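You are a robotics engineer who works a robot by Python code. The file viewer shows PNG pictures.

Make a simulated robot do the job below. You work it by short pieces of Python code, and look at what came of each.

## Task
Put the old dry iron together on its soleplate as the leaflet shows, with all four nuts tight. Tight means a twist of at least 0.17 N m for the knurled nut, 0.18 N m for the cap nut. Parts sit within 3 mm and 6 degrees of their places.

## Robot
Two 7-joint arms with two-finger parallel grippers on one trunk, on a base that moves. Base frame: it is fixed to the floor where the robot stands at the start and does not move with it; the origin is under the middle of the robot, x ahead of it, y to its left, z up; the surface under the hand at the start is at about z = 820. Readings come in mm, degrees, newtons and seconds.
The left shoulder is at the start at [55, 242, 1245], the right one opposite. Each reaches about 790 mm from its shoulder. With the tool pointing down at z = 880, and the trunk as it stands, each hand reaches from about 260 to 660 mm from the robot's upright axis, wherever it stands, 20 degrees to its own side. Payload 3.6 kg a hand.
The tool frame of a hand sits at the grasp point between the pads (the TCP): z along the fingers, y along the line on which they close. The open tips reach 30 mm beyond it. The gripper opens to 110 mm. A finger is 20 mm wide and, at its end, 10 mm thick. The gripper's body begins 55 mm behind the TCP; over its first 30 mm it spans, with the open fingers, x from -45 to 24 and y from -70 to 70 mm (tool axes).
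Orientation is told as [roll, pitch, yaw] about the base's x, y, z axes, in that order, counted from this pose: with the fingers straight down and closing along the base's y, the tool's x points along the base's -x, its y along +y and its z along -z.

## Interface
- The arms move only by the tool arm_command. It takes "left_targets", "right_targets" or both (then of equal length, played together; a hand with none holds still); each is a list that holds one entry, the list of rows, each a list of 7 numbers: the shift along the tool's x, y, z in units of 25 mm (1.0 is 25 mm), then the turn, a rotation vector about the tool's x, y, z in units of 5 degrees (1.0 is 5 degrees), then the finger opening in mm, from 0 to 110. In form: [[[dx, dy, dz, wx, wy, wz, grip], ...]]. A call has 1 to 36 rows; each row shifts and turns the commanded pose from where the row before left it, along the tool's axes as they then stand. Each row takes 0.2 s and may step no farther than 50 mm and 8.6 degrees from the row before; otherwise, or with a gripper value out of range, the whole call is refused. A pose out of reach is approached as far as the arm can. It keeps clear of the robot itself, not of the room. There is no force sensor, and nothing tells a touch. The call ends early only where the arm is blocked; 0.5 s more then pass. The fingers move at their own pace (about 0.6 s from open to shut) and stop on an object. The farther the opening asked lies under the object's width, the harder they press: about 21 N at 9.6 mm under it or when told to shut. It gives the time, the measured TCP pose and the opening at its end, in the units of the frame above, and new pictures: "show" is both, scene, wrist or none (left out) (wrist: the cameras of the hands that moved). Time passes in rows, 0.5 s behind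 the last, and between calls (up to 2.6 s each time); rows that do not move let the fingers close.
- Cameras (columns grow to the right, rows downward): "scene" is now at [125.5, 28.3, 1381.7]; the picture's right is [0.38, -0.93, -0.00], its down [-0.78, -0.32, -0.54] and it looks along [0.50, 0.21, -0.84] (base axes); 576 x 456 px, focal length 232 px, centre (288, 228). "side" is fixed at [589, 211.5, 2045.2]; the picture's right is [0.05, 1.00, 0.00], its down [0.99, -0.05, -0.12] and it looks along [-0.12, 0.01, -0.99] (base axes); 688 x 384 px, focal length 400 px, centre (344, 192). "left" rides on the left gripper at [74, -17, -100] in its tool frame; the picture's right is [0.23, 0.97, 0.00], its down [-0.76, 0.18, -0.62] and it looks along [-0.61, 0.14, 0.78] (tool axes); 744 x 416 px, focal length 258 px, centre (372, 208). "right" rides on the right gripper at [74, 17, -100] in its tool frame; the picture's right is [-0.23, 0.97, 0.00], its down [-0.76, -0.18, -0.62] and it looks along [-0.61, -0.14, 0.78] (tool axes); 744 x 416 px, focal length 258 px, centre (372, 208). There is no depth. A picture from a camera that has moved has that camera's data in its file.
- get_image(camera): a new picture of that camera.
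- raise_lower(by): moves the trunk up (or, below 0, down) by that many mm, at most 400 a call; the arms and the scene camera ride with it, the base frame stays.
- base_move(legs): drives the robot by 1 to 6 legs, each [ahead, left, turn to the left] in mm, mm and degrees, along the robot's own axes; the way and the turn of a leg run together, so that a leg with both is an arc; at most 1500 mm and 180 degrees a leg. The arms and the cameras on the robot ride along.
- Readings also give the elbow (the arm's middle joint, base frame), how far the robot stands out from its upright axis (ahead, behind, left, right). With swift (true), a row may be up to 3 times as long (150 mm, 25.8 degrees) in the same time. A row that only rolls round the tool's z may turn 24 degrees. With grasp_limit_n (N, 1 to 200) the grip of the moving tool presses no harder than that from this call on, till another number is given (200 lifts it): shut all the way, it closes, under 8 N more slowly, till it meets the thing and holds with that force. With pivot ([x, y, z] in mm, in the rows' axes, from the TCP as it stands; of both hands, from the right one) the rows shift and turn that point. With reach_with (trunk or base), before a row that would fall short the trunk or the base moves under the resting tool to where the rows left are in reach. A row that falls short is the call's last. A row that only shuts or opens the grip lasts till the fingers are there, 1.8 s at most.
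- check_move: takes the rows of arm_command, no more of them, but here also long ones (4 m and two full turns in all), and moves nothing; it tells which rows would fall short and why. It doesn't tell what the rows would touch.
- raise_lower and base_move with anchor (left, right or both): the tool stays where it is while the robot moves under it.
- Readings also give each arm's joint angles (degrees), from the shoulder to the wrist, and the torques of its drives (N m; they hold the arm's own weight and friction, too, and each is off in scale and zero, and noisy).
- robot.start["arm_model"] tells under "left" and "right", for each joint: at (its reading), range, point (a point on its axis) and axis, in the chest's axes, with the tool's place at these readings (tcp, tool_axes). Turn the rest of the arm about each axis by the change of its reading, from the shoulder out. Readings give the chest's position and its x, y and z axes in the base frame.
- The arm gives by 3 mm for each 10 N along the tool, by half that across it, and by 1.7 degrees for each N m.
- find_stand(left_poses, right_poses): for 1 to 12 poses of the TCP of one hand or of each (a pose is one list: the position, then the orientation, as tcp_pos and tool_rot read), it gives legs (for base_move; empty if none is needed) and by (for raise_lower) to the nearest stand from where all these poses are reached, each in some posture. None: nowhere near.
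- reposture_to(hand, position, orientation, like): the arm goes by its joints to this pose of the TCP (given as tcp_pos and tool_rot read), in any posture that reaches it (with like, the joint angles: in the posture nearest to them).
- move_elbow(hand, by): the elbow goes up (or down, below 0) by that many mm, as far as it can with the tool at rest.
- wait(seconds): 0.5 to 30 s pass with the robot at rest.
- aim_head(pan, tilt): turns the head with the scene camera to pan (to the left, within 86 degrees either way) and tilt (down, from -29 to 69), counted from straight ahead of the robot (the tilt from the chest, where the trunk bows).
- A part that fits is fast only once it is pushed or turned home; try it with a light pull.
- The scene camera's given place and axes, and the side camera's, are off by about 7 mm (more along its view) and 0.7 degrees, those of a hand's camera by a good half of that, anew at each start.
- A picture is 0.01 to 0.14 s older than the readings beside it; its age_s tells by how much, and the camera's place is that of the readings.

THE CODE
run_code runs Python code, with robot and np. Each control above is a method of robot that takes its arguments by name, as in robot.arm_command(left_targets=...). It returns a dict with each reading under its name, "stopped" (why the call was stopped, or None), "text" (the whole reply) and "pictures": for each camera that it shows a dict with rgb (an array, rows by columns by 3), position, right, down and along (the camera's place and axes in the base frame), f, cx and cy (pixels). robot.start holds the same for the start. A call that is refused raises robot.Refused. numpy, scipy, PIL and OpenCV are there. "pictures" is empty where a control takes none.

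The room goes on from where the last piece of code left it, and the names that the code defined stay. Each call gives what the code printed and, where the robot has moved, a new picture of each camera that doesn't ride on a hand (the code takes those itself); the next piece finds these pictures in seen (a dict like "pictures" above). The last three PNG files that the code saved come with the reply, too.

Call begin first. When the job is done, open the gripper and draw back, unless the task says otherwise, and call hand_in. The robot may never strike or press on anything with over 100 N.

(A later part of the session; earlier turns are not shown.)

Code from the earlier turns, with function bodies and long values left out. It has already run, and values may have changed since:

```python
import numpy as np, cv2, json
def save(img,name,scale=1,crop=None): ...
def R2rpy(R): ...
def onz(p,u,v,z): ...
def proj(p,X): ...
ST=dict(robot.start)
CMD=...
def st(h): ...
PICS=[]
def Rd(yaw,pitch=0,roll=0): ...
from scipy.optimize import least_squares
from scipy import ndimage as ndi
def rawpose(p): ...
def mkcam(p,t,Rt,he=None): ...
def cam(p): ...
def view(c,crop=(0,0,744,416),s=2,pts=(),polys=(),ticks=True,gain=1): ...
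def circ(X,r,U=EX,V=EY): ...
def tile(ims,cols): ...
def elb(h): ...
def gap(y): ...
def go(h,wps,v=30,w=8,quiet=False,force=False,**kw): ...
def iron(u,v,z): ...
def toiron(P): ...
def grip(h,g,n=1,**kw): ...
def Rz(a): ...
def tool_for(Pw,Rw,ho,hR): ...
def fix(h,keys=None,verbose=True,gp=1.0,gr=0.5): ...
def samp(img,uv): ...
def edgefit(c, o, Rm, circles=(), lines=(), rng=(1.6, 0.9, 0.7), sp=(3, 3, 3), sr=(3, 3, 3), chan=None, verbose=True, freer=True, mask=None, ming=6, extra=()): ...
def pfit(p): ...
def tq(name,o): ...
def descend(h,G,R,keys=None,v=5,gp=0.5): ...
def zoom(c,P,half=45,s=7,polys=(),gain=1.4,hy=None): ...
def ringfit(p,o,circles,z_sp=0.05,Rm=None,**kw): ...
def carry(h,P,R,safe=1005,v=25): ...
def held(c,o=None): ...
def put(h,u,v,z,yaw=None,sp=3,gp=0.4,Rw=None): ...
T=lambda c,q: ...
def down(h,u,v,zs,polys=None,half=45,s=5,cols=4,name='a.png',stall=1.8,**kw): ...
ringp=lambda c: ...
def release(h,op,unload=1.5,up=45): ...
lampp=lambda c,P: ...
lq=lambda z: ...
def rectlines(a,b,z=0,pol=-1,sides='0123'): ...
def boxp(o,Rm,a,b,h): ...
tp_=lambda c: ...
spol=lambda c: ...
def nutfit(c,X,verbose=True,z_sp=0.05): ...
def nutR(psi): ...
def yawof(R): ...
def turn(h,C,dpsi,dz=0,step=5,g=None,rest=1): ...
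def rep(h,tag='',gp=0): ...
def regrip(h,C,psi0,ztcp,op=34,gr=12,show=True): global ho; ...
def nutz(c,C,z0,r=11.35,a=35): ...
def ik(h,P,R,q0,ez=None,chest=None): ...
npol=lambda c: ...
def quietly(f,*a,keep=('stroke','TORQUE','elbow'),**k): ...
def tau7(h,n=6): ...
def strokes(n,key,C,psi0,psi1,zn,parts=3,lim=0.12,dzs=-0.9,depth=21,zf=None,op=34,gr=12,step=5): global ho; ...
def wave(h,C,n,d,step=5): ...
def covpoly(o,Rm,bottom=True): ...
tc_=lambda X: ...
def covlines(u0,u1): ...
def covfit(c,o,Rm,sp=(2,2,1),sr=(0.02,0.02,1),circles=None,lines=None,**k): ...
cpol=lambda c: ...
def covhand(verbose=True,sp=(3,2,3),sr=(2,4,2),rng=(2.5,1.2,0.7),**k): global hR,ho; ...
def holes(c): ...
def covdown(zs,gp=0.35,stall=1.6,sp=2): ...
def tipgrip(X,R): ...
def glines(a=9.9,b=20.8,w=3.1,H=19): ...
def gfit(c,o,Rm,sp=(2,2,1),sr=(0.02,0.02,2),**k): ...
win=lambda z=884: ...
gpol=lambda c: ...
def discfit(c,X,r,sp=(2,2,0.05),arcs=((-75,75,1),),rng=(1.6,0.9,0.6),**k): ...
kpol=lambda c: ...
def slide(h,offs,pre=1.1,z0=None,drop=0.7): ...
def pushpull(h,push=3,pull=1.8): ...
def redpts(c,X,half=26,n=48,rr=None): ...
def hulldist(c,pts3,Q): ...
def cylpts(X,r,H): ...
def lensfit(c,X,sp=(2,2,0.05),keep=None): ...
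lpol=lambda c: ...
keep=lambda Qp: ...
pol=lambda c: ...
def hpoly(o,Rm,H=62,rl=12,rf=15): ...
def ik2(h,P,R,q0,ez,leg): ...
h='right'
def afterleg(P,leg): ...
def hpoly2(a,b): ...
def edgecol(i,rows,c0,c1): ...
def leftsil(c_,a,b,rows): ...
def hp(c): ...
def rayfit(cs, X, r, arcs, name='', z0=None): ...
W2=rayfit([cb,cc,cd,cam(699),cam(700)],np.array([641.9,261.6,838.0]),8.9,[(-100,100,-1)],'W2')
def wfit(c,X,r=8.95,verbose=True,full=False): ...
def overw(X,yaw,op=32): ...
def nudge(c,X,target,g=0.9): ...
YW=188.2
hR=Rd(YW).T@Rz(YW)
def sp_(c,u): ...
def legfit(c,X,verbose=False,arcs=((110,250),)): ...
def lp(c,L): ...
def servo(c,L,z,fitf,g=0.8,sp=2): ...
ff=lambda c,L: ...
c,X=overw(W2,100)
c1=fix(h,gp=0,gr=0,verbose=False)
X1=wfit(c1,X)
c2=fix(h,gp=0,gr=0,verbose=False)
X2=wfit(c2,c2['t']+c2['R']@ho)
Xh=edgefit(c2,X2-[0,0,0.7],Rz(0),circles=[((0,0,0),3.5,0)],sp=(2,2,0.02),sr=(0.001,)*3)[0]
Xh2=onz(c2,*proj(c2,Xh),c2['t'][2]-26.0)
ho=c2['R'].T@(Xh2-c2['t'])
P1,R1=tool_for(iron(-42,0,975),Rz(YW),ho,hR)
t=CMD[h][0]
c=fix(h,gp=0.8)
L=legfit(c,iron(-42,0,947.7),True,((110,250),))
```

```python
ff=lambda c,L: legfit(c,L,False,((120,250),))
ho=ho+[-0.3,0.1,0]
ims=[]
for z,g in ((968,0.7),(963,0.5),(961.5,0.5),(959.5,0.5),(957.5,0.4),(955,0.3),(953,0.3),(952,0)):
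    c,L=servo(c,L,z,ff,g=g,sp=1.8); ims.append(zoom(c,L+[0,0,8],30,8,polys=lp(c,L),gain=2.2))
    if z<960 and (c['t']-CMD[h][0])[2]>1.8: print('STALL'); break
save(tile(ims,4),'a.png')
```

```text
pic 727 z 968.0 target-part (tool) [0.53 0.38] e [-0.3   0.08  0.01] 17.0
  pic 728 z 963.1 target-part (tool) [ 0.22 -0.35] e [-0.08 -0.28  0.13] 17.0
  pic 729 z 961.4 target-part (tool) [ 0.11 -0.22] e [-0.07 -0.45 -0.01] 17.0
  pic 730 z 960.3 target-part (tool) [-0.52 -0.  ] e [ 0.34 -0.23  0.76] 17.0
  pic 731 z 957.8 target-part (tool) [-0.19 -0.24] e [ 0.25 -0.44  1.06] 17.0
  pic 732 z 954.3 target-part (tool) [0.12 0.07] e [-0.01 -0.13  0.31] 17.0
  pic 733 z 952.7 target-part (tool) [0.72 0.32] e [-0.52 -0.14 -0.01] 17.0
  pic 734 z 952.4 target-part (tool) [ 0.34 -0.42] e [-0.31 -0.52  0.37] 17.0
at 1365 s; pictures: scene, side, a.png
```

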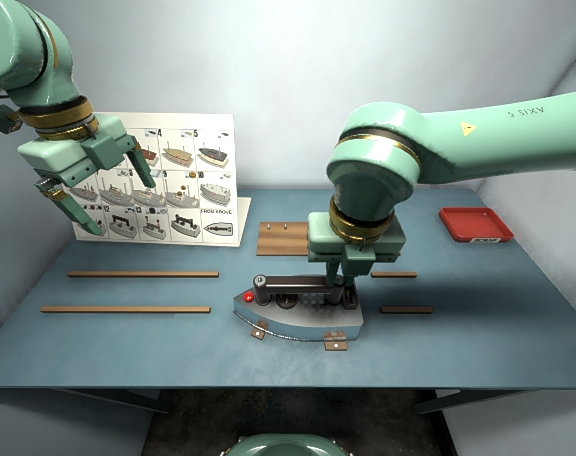

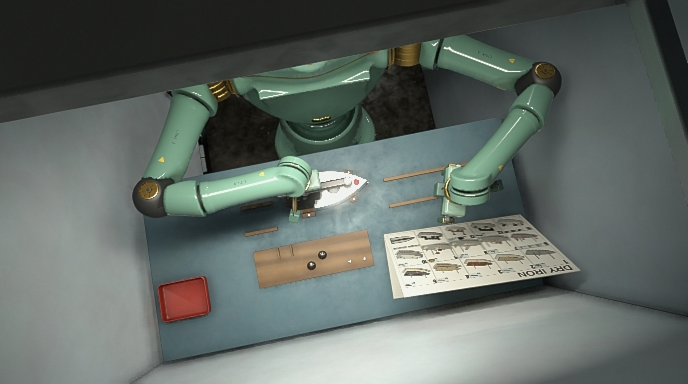

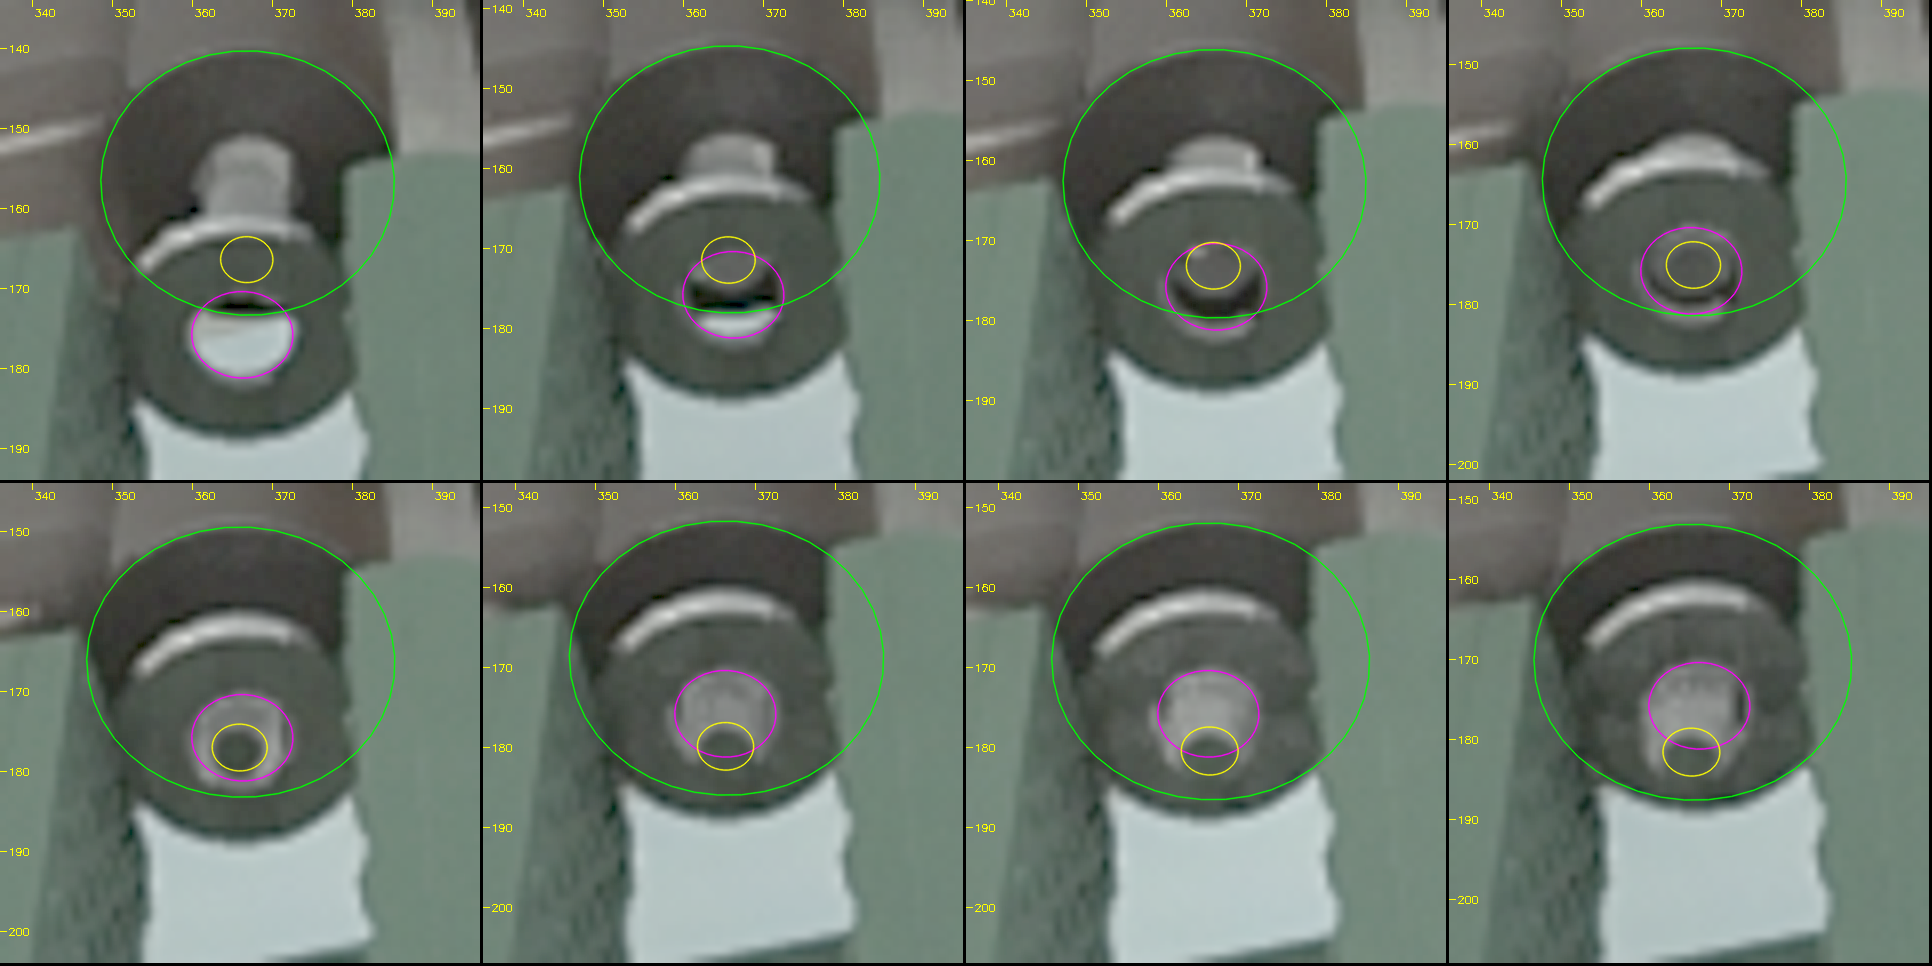

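```python
grip(h,28,2); c1=fix(h,gp=0,gr=0,verbose=False)
t=CMD[h][0]; go(h,[(t+[0,0,10],None,28,4),(t+[0,0,30],None,28,10),(None,None,28)],quiet=True); c=fix(h,gp=0.5)
save(tile([zoom(c1,L,35,9,gain=2),zoom(c,L,35,9,gain=2),zoom(c,L,35,9,gain=2,polys=[circ(L+[0,0,1.6],8.95)])],3),'a.png')
# cap nut geometry from earlier views
N1=np.array([654,103,828.5]);N2=np.array([622,135,828.5])
ims=[]
for i in (674,676,699,701,704,681):
    c_=cam(i)
    for N in (N2,):
        ims.append(zoom(c_,N+[0,0,9],36,8,gain=2.0,polys=[circ(N,13),(circ(N+[0,0,11],13),(0,255,0))]))
save(tile(ims,3),'b.png')
```

```text
grip 28 -> 28.2
  pic 736 feats ['S1', 'S3', 'S4'] 0 corr [-0.26  0.06 -0.03  0.    0.    0.04] med 0.04 | tool [ 437.91   96.85 1007.62] [  -0.11    0.02 -171.79] vs cmd [-0.75  0.23 -0.39]
at 1367 s; pictures: scene, side, a.png, b.png
```

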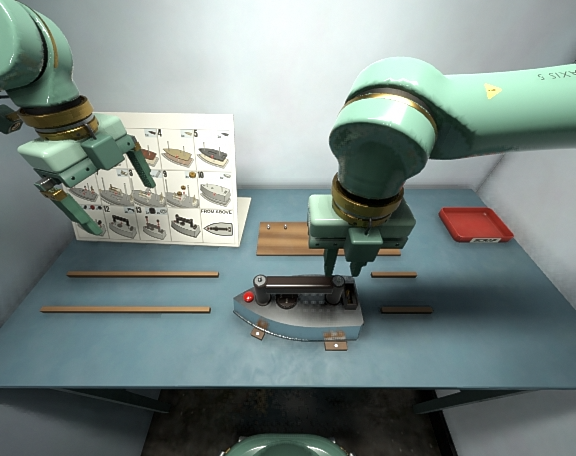

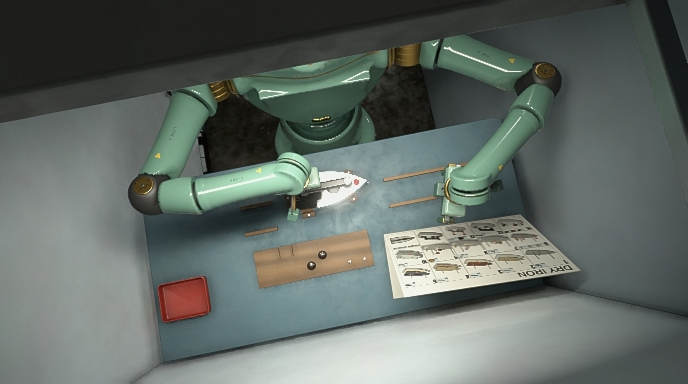

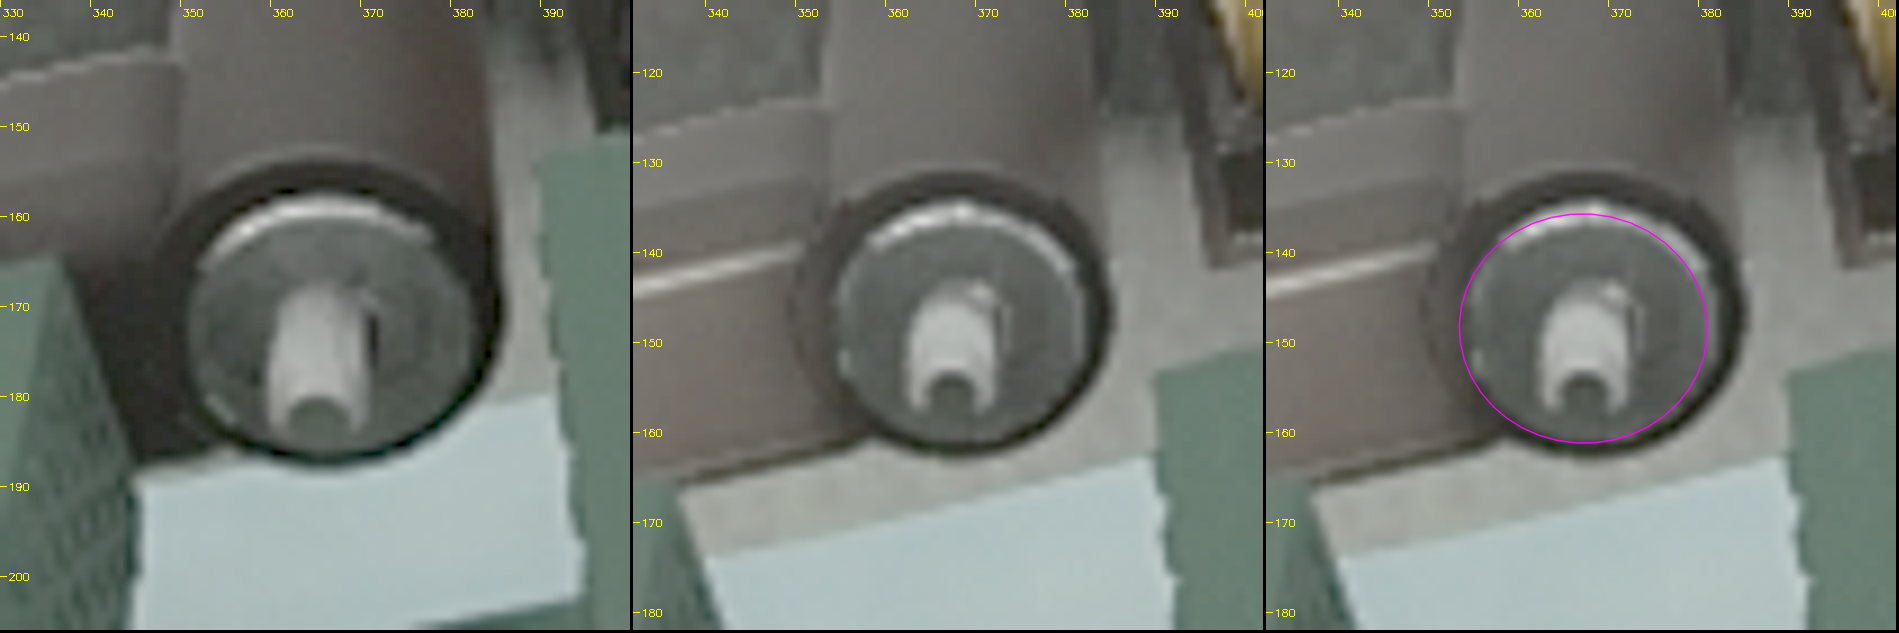

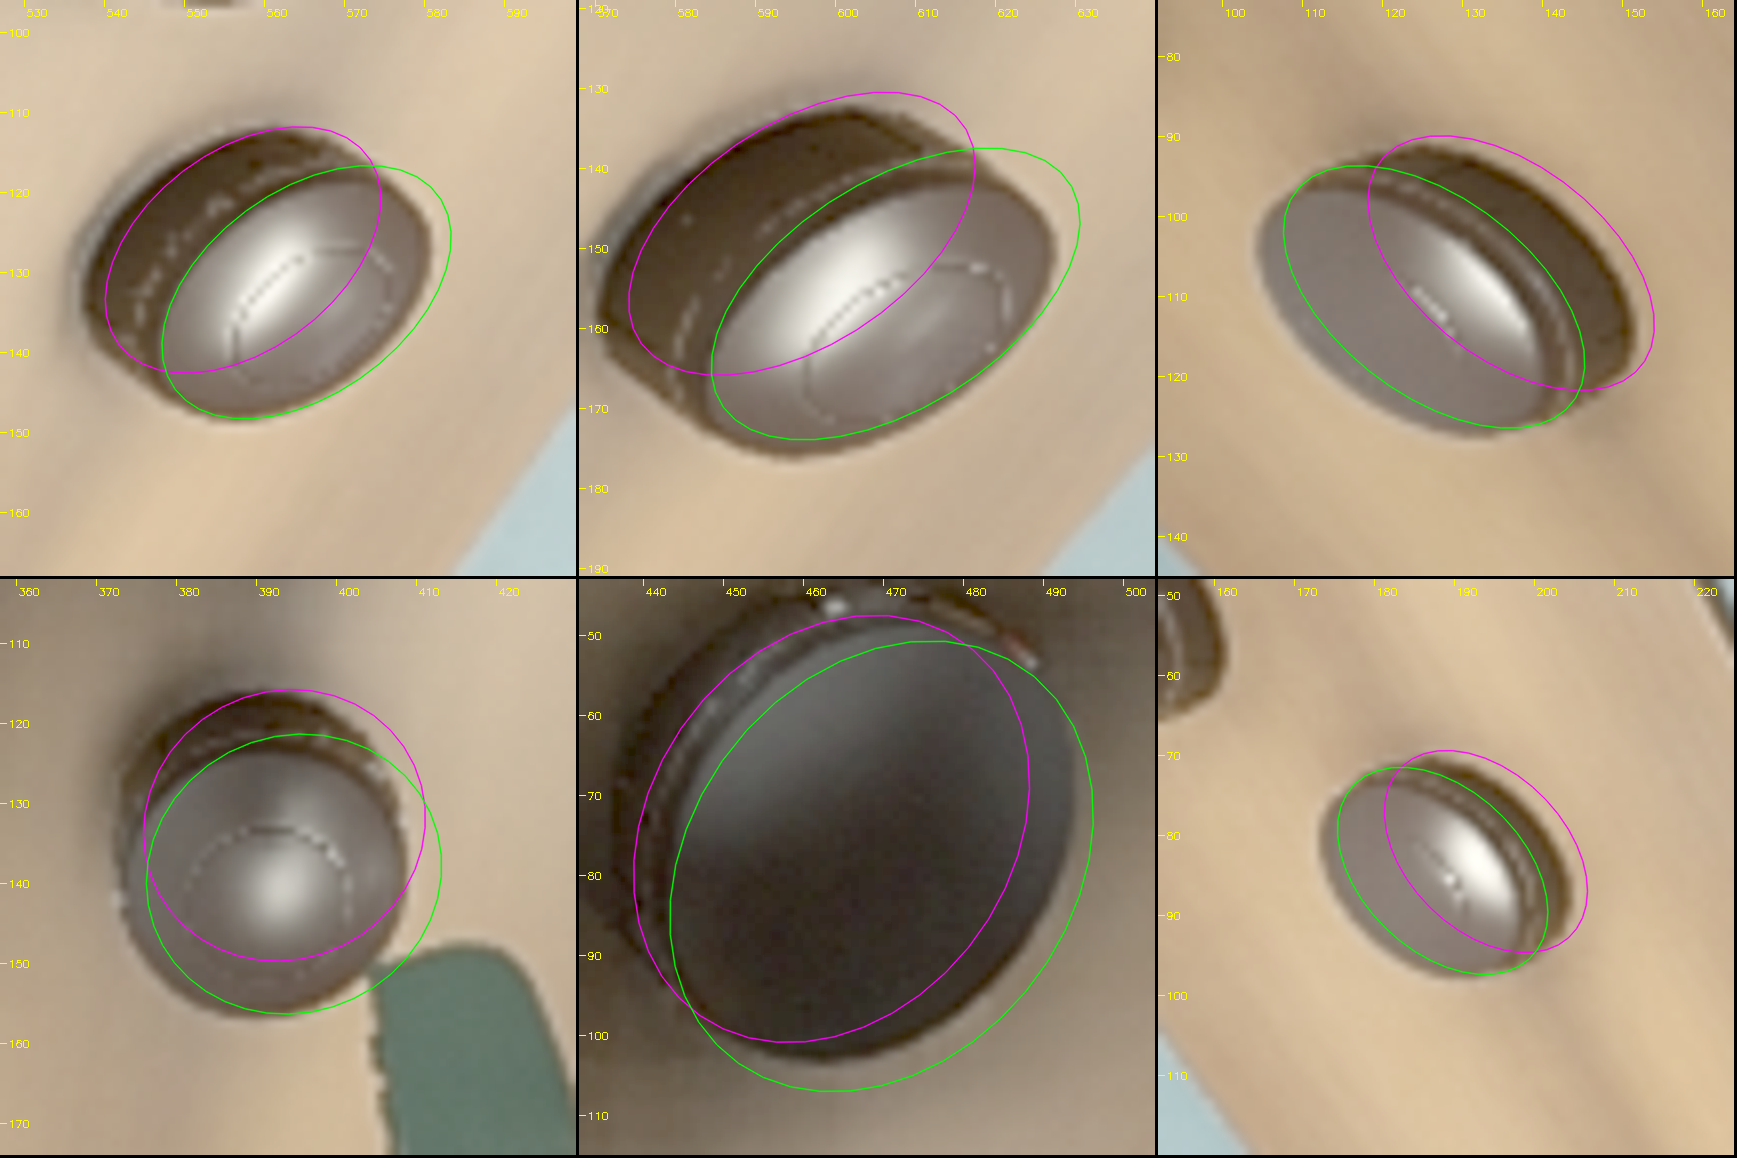

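```python
def capedges(c,N,r,H,rg=2.0):
    img=c['rgb'].astype(float)[...,0]
    v=(N-c['position'])[:2]; a0=np.arctan2(v[1],v[0]); out=[]
    for kind,angs,z in((0,np.radians(np.linspace(100,260,17)),0),(1,np.radians(np.linspace(-85,85,17)),H)):
        for a in angs+a0:
            n=np.array([np.cos(a),np.sin(a),0]); s_=np.arange(-rg,rg,0.05)
            P=N+[0,0,z]+n*(r+s_)[:,None]; uv=proj(c,P); pr=samp(img,uv); g=ndi.gaussian_filter1d(pr,3,order=1,mode='nearest'); k=g.argmax()
            if 0<k<len(s_)-1 and 3<uv[k,0]<741 and uv[k,1]>3: out.append((kind,a,uv[k]))
    return out
def capmulti(ids,N,r=13,H=11):
    x=np.r_[N[:2],r,H,828.5]
    for rg in (3.5,1.5,1.0):
        E=[(cam(i),capedges(cam(i),np.r_[x[:2],x[4]],x[2],x[3],rg)) for i in ids]
        def res(x):
            o=[]
            for c_,es in E:
                for kind,a,uv in es:
                    X_=onz(c_,uv[0],uv[1],x[4]+kind*x[3]); o.append(np.linalg.norm(X_[:2]-x[:2])-x[2])
            return np.r_[o,(x[4]-828.5)*0.3]
        s=least_squares(res,x,loss='soft_l1',f_scale=0.3); x=s.x
    print(x,np.median(np.abs(s.fun))); return x
xb=capmulti([674,675,676,699,700,701,704,681],np.array([623.5,136.5,828.5]))
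xa=capmulti([674,675,676,699,700,701,681],np.array([654,103,828.5]))
ims=[]
for x,ids in ((xb,(676,699,701,704)),(xa,(676,699,701,674))):
    N=np.r_[x[:2],x[4]]
    for i in ids: ims.append(zoom(cam(i),N+[0,0,7],36,6.5,gain=2.0,polys=[circ(N,x[2]),(circ(N+[0,0,x[3]],x[2]),(0,255,0))]))
save(tile(ims,4),'b.png')
```

```text
[624.37 135.73  12.72  12.78 828.41] 0.2121979950021693
[654.11 101.69  12.68  12.77 828.41] 0.20468255639784338
at 1367 s; pictures: b.png
```

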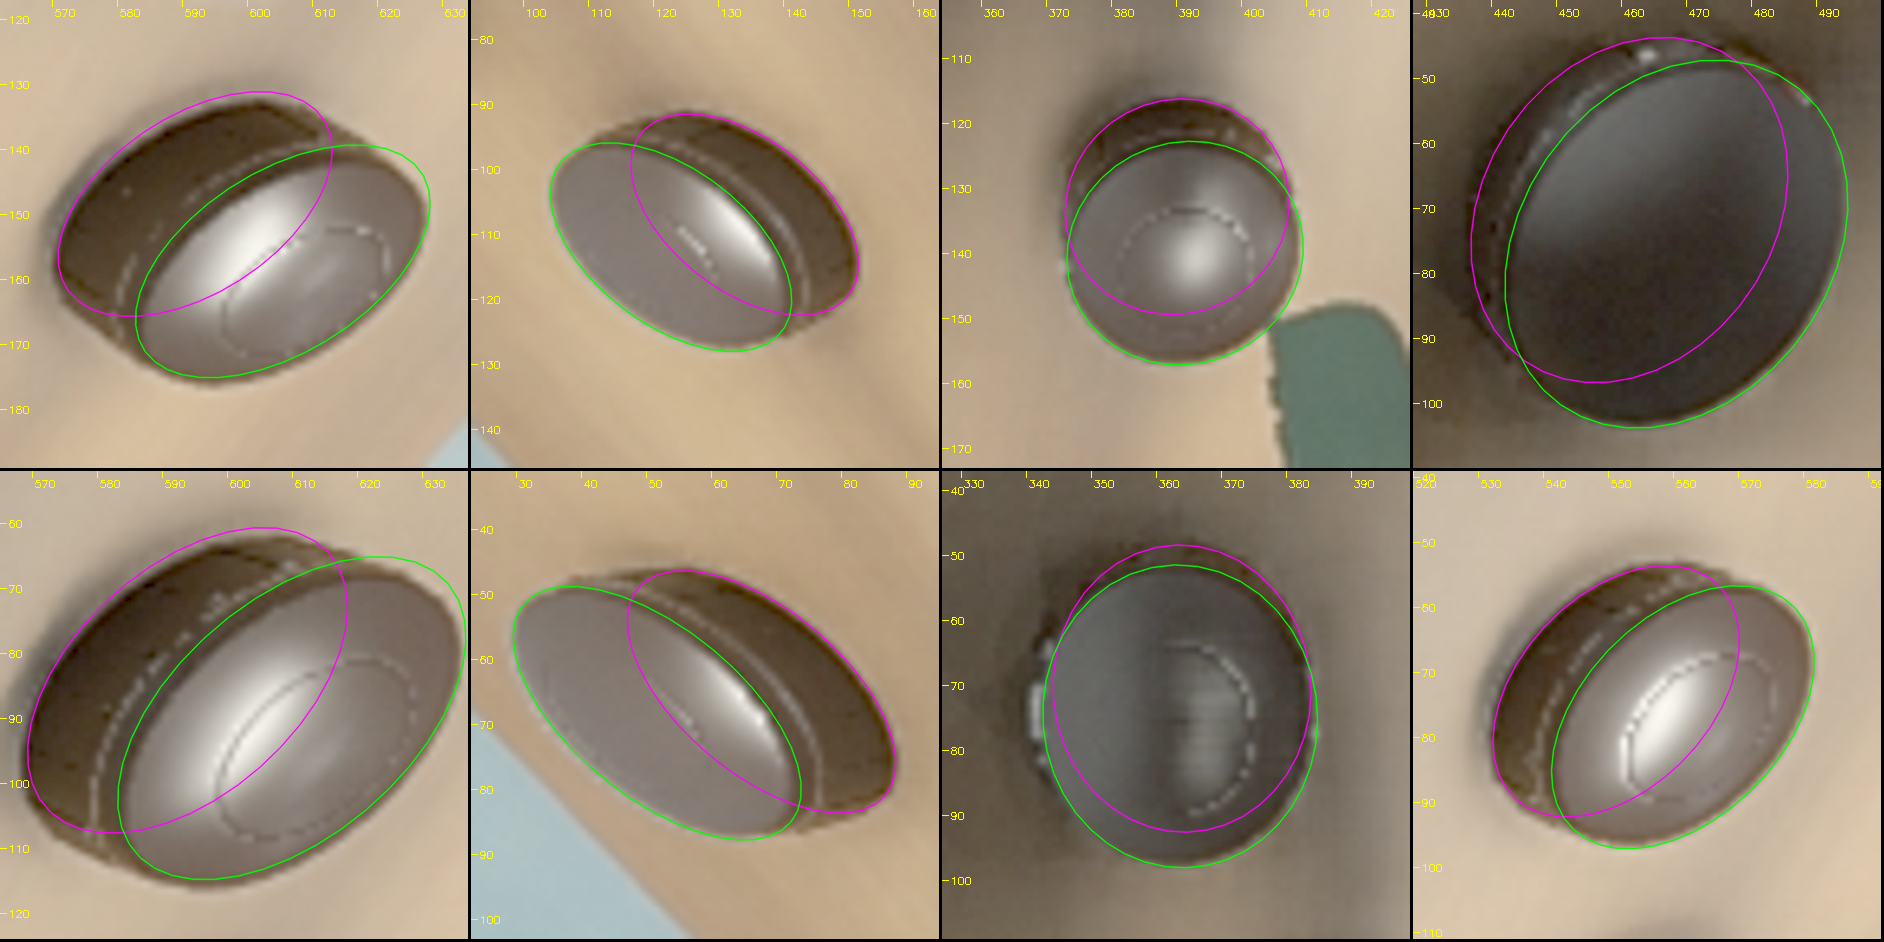

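```python
for ids,u,arcs in ((range(711,722),84,((110,230),(70,110))),(range(726,737),-42,((120,250),))):
    for i in ids:
        c_=cam(i); L_=legfit(c_,iron(u,0,947.7),False,arcs); print(i,round(c_['t'][2],1),toiron(L_)[:2], 'raw',toiron(legfit(mkcam(PICS[i],*rawpose(PICS[i])),iron(u,0,947.7),False,arcs))[:2])
```

```text
711 1002.3 [83.51  0.4 ] raw [83.44  1.32]
712 992.6 [83.33  0.18] raw [83.34 -0.1 ]
713 989.7 [83.39  0.05] raw [84.26 -0.46]
714 988.5 [84.84  0.43] raw [85.34  0.66]
715 985.8 [84.56 -0.01] raw [84.98 -0.24]
716 983.6 [84.03  0.2 ] raw [84.09  0.04]
717 980.9 [83.86  0.02] raw [84.23  1.21]
718 979.8 [84.33  0.22] raw [83.91  0.36]
719 978.4 [83.63  0.21] raw [84.58  0.53]
720 977.4 [81.79  0.05] raw [82.19 -0.78]
721 1007.8 [84.48  0.33] raw [84.66  0.52]
726 1000.8 [-42.37  -0.43] raw [-41.66  -0.39]
727 994.1 [-42.55  -0.45] raw [-42.72   0.3 ]
728 989.1 [-42.38  -0.53] raw [-42.04   0.58]
729 987.4 [-42.52  -0.51] raw [-42.03  -0.34]
730 986.3 [-42.48  -0.31] raw [-42.41   0.35]
731 983.8 [-42.42  -0.25] raw [-42.23  -0.34]
732 980.3 [-42.33  -0.37] raw [-42.02   0.09]
733 978.7 [-42.53  -0.48] raw [-42.66  -0.07]
734 978.4 [-42.29  -0.28] raw [-42.52  -0.35]
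735 978.3 [-42.4  -0.2] raw [-42.25   0.18]
736 1007.6 [-42.48  -0.44] raw [-42.57  -0.68]
at 1367 s; pictures: none, as the robot has not moved
```

```python
def capfit(c,N,verbose=True,zs=0.02):
    v=(N-c['position'])[:2]; Rm=Rz(np.degrees(np.arctan2(v[1],v[0])))
    return edgefit(c,N,Rm,circles=[((0,0,0),12.72,0,115,245),((0,0,12.7),12.72,0,-55,55)],sp=(2,2,zs),sr=(0.001,)*3,ming=2,verbose=verbose,freer=False,chan=(0.8,0.2,0))[0]
def cpoly(N): return [circ(N,12.72),(circ(N+[0,0,12.7],12.72),(0,255,0))]
def overn(N,yaw,op=40):
    R=Rd(yaw); G=tipgrip([N[0],N[1],830.7],R); t=CMD[h][0]
    go(h,[([t[0],t[1],1020],None,op,10),([560,130,1020],Rd((yaw+yawof(CMD[h][1])%360)/2),op,20),(G+[0,0,70],R,op,20),(G+[0,0,20],R,op,10),(None,None,op)],quiet=True)
    c=fix(h,gp=0.8); N1=capfit(c,N); i1=zoom(c,N1+[0,0,6],45,7,polys=cpoly(N1),gain=2)
    G=tipgrip([N1[0],N1[1],831.0],R)
    c=descend(h,G,R,v=4); N2=capfit(c,N1); print('   in tool',c['R'].T@(N2-c['t']))
    i2=zoom(c,N2+[0,0,6],45,7,polys=cpoly(N2),gain=2); save(tile([i1,i2],2),'a.png'); return c,N2
c,N=overn(np.array([624.4,135.7,828.45]),131); st(h)
```

```text
pic 737 feats ['S1', 'S4'] 0 corr [-0.04 -0.15  0.44 -0.02  0.02 -0.01] med 0.16 | tool [624.68 135.72 881.91] [ -0.01   0.37 131.12] vs cmd [0.28 0.02 1.21]
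   edgefit o [624.89 136.01 828.45] rpy [  0.     0.   116.66] dr [0. 0.] n 40 / 40 med 0.261
  pic 738 feats ['S1', 'S4'] 0 corr [ 1.33 -0.47  0.81 -0.03  0.03 -0.01] med 0.2 | tool [625.49 135.06 861.09] [ -0.15  -0.14 131.  ] vs cmd [ 0.6  -0.95  0.09]
   edgefit o [624.64 135.7  828.46] rpy [  0.    -0.   116.42] dr [0. 0.] n 40 / 40 med 0.285
   in tool [-0.95  0.32 32.63]
right t1373.2 pos [624.2 135.5 860.8] rot [ -0.2  -0.1 131. ] open 40.2 | err [-0.99 -0.04 -0.24] [ 0.14 -0.08 -0.  ] | q [  98   17 -100   76 -118   93   89]
at 1373 s; pictures: scene, side, a.png
```

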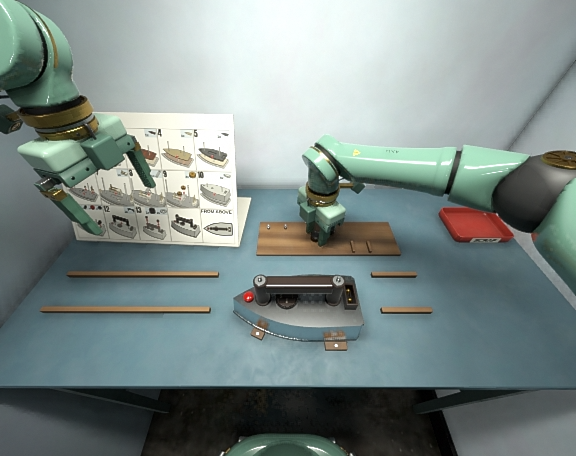

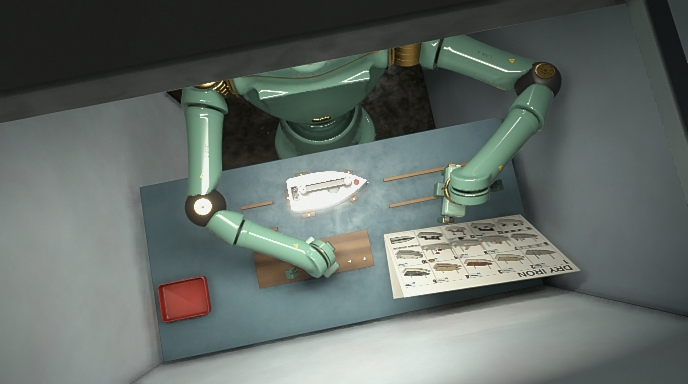

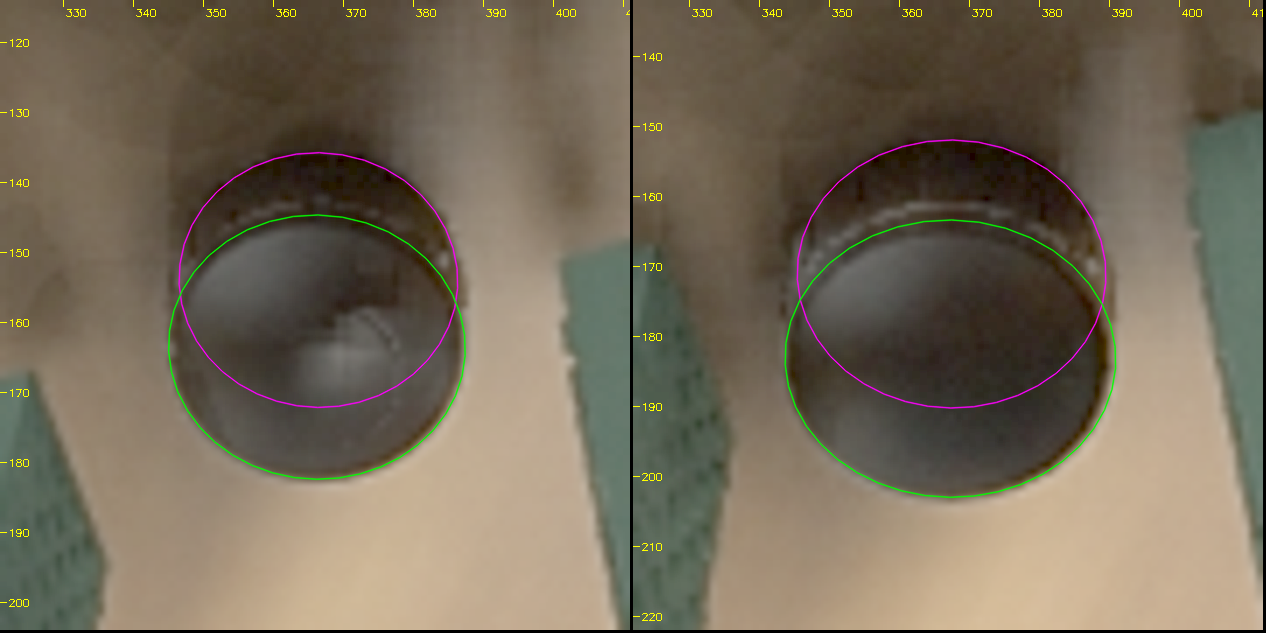

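```python
c=nudge(c,N,(0,0.1,31.8),g=0.5); N=capfit(c,N); print('in tool',c['R'].T@(N-c['t']))
grip(h,30,1); grip(h,12,3); c1=fix(h,gp=0,gr=0,verbose=False); N1=capfit(c1,N); ho=c1['R'].T@(N1-c1['t']); hR=c1['R'].T@Rz(yawof(c1['R'])); print('ho',ho,R2rpy(c1['R']))
t=CMD[h][0]
go(h,[(t+[0,0,6],None,None,2),(t+[0,0,30],None,None,8),(None,None,None)],quiet=True); c2=fix(h,gp=0,gr=0,verbose=False)
N2=capfit(c2,c2['t']+c2['R']@ho); print('ho',c2['R'].T@(N2-c2['t']),ST[h+'_opening'])
save(tile([zoom(c1,N1+[0,0,6],35,9,polys=cpoly(N1),gain=2),zoom(c2,N2+[0,0,6],35,9,polys=cpoly(N2),gain=2),zoom(c2,N2+[0,0,6],35,9,gain=2)],3),'a.png')
```

```text
edgefit o [624.8  135.6  828.46] rpy [  0.    -0.   116.76] dr [0. 0.] n 40 / 40 med 0.267
in tool [-0.92  0.27 32.61]
   grip 30 -> 30.5
   grip 12 -> 24.9
   edgefit o [623.33 135.61 828.46] rpy [  0.    -0.   115.63] dr [0. 0.] n 40 / 40 med 0.189
ho [-0.53  0.2  31.36] [ -0.16  -0.21 131.06]
   edgefit o [624.42 135.96 859.14] rpy [  0.    -0.   116.52] dr [0. 0.] n 40 / 40 med 0.087
ho [-0.54  0.07 31.36] 24.9
at 1377 s; pictures: scene, side, a.png
```

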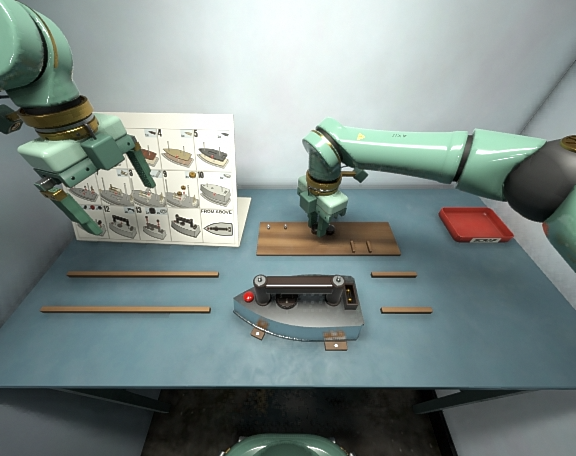

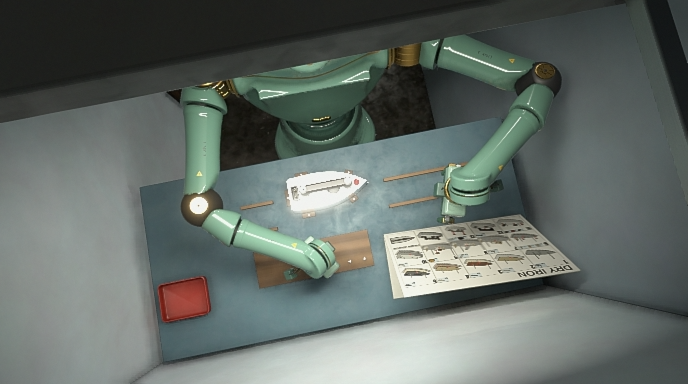

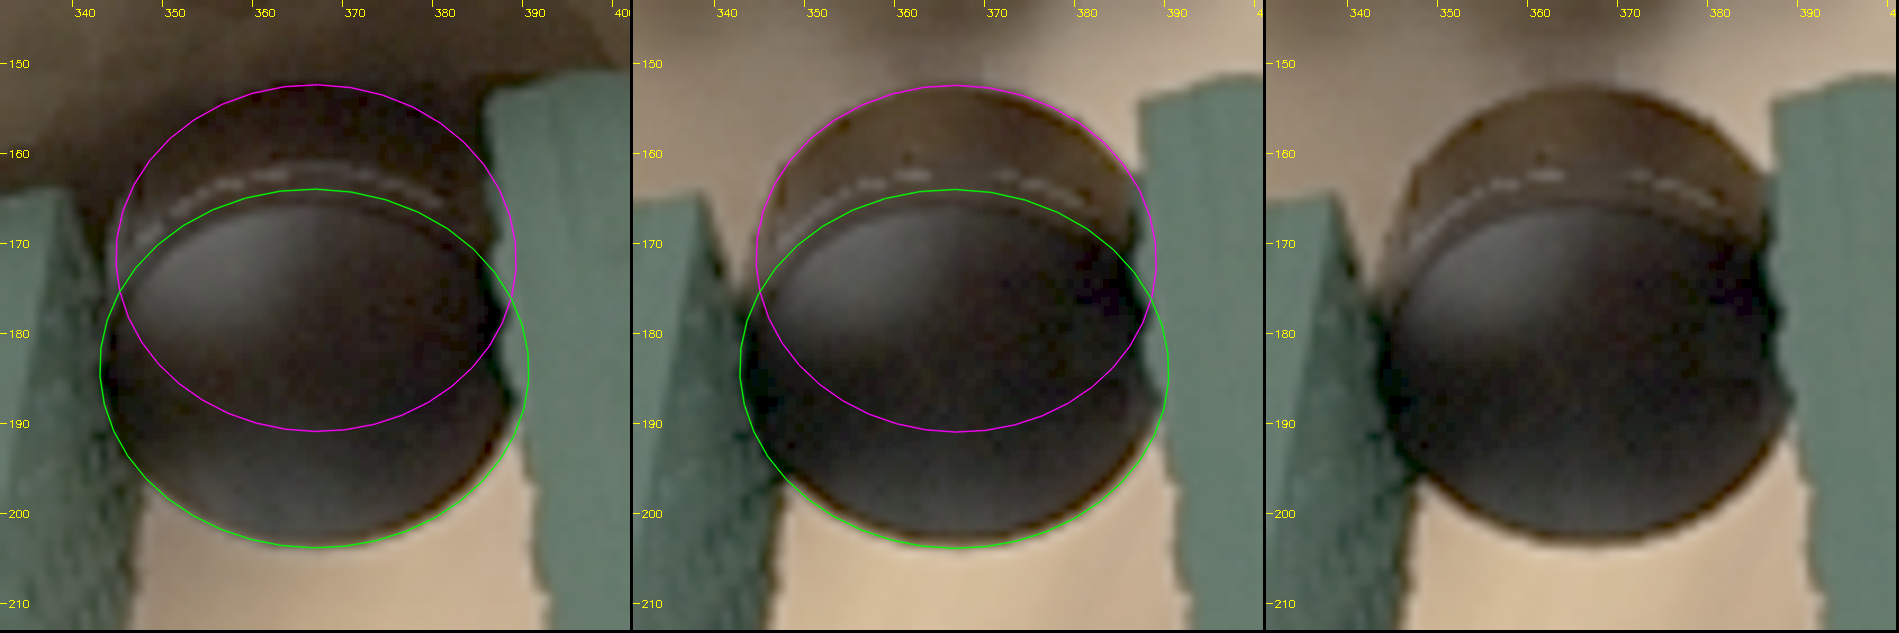

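```python
Nn=onz(c2,*proj(c2,N2),c2['t'][2]-32.0); ho=c2['R'].T@(Nn-c2['t']); print(ho)
CR=iron(-42.25,-0.35,0)
P1,R1=tool_for(np.r_[CR[:2],980],Rz(YW),ho,hR)
go(h,[([615,130,960],None,None,15),([560,120,1025],Rd(150),None,20),([P1[0],P1[1],1025],R1,None,20),(P1,R1,None,6),(None,None,None)],quiet=True)
c=fix(h,gp=0.8); st(h)
def npoly(c,C): 
    X=c['t']+c['R']@ho
    return cpoly(X)+[(circ(np.r_[C[:2],949.3],8.95),(255,255,0)),(circ(np.r_[C[:2],949.3],2.9),(255,255,0)),(circ(np.r_[C[:2],947.7],11.25),(0,255,255))]
save(tile([zoom(c,np.r_[CR[:2],970],45,9,polys=npoly(c,CR),gain=2),zoom(c,np.r_[CR[:2],970],45,9,gain=2)],2),'a.png')
```

```text
[-0.91 -0.02 32.  ]
  pic 742 feats ['S1', 'S3', 'S4'] 0 corr [-0.17 -0.52 -0.73 -0.01  0.    0.02] med 0.04 | tool [ 439.75   96.6  1012.61] [  -0.35   -0.29 -171.97] vs cmd [-0.52 -0.02  0.61]
right t1381.1 pos [ 439.4   96.3 1013.4] rot [  -0.3   -0.3 -172. ] open 24.9 | err [-0.46 -0.31  0.91] [ 0.04  0.06 -0.12] | q [ 118   31  -93  124 -107  104   60]
at 1381 s; pictures: scene, side, a.png
```

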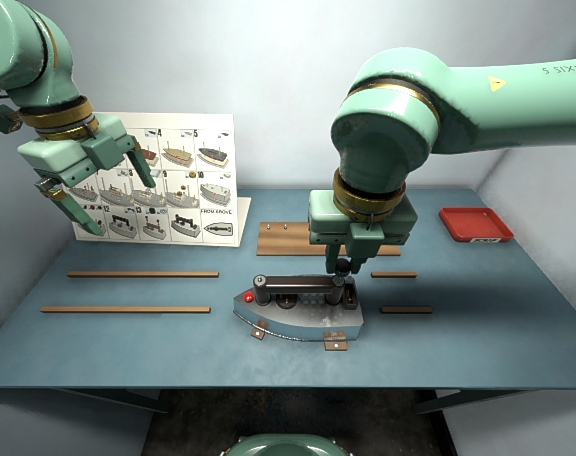

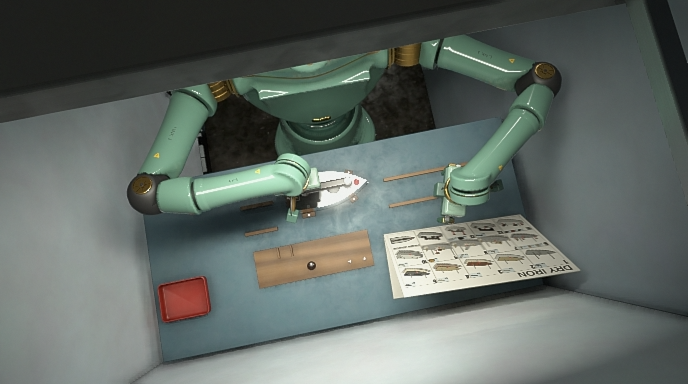

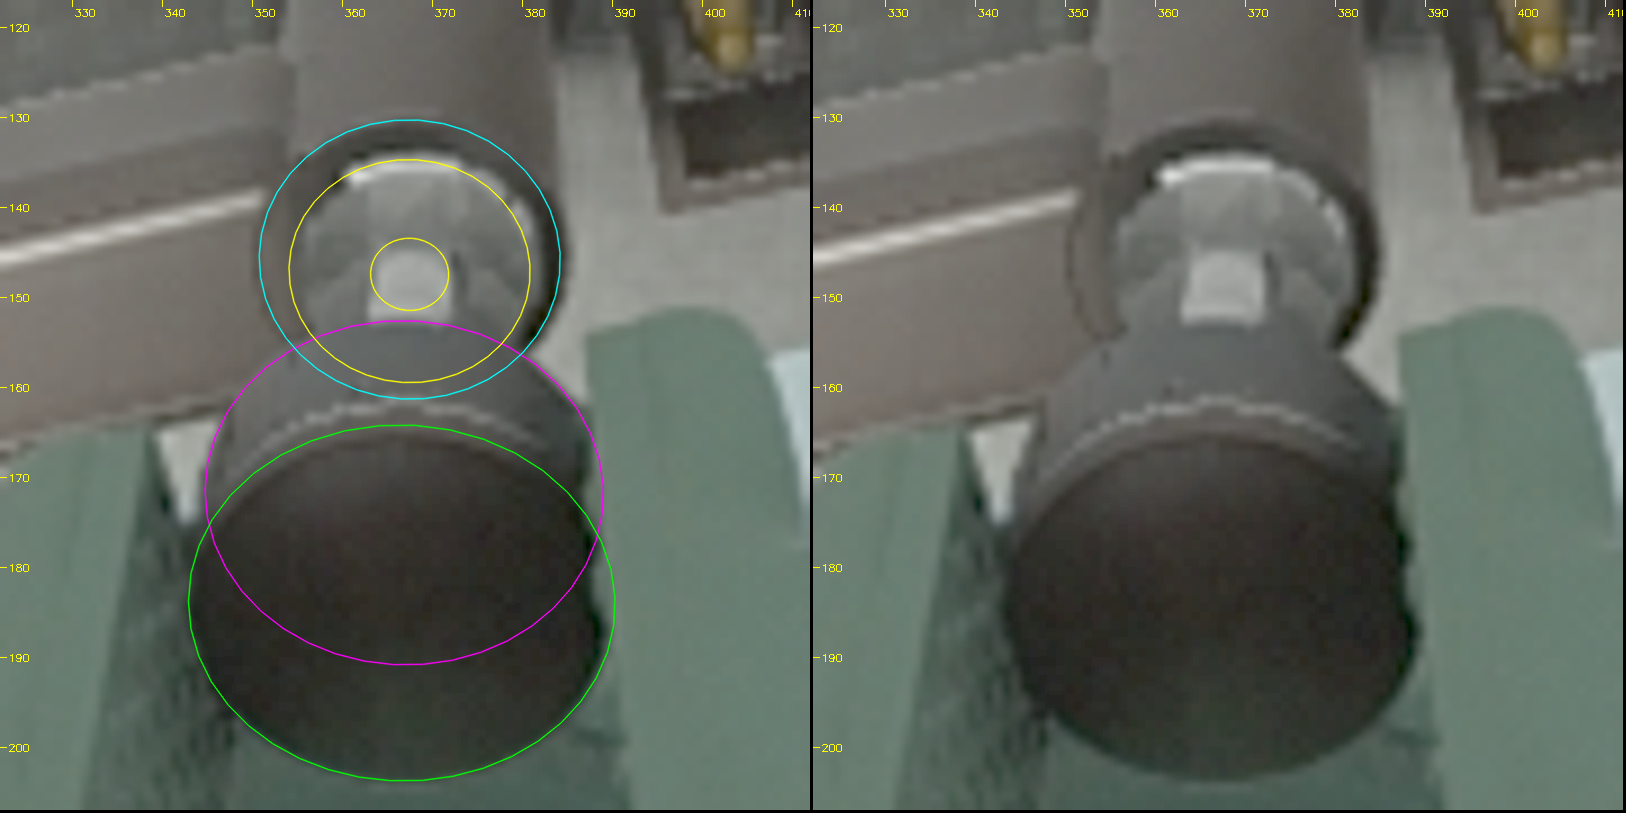

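```python
ims=[]
for z in (968,962,960.5,958.5,957,955.5,954,952.5,951,949.5):
    c=put(h,-42.25,-0.35,z,yaw=YW,sp=2,gp=0.4); ims.append(zoom(c,np.r_[CR[:2],955],32,6,polys=npoly(c,CR)[:2],gain=2.2))
    if z<960 and held(c)[2]-z>1.7: print('STALL'); break
save(tile(ims,5),'a.png')
```

```text
put 968 743 part at [-41.66  -0.95 967.56] e [ 0.58  0.58 -0.44] open 24.9 tau [12.88  7.25 -1.8 ]
  put 962 744 part at [-41.96  -0.42 961.7 ] e [ 0.05  0.19 -0.3 ] open 24.9 tau [12.55  7.23 -1.26]
  put 960.5 745 part at [-41.78  -1.11 960.15] e [ 0.71  0.48 -0.35] open 24.9 tau [12.73  7.24 -1.19]
  put 958.5 746 part at [-42.7   -0.66 958.72] e [ 0.44 -0.2   0.22] open 24.9 tau [13.59  7.19 -1.65]
  put 957 747 part at [-42.62  -0.17 957.63] e [-0.11 -0.16  0.63] open 24.9 tau [12.78  7.3  -1.27]
  put 955.5 748 part at [-41.93  -0.44 955.55] e [0.15 0.24 0.04] open 24.9 tau [13.16  7.36 -1.7 ]
  put 954 749 part at [-42.4   -0.08 953.12] e [-0.25 -0.31 -0.88] open 24.9 tau [13.98  7.67 -1.78]
  put 952.5 750 part at [-42.46  -0.27 953.19] e [-0.08 -0.29  0.69] open 24.9 tau [13.23  7.41 -1.53]
  put 951 751 part at [-42.39  -0.26 953.22] e [-0.16 -0.19  2.23] open 24.9 tau [11.72  5.79 -1.4 ]
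STALL
at 1388 s; pictures: scene, side, a.png
```

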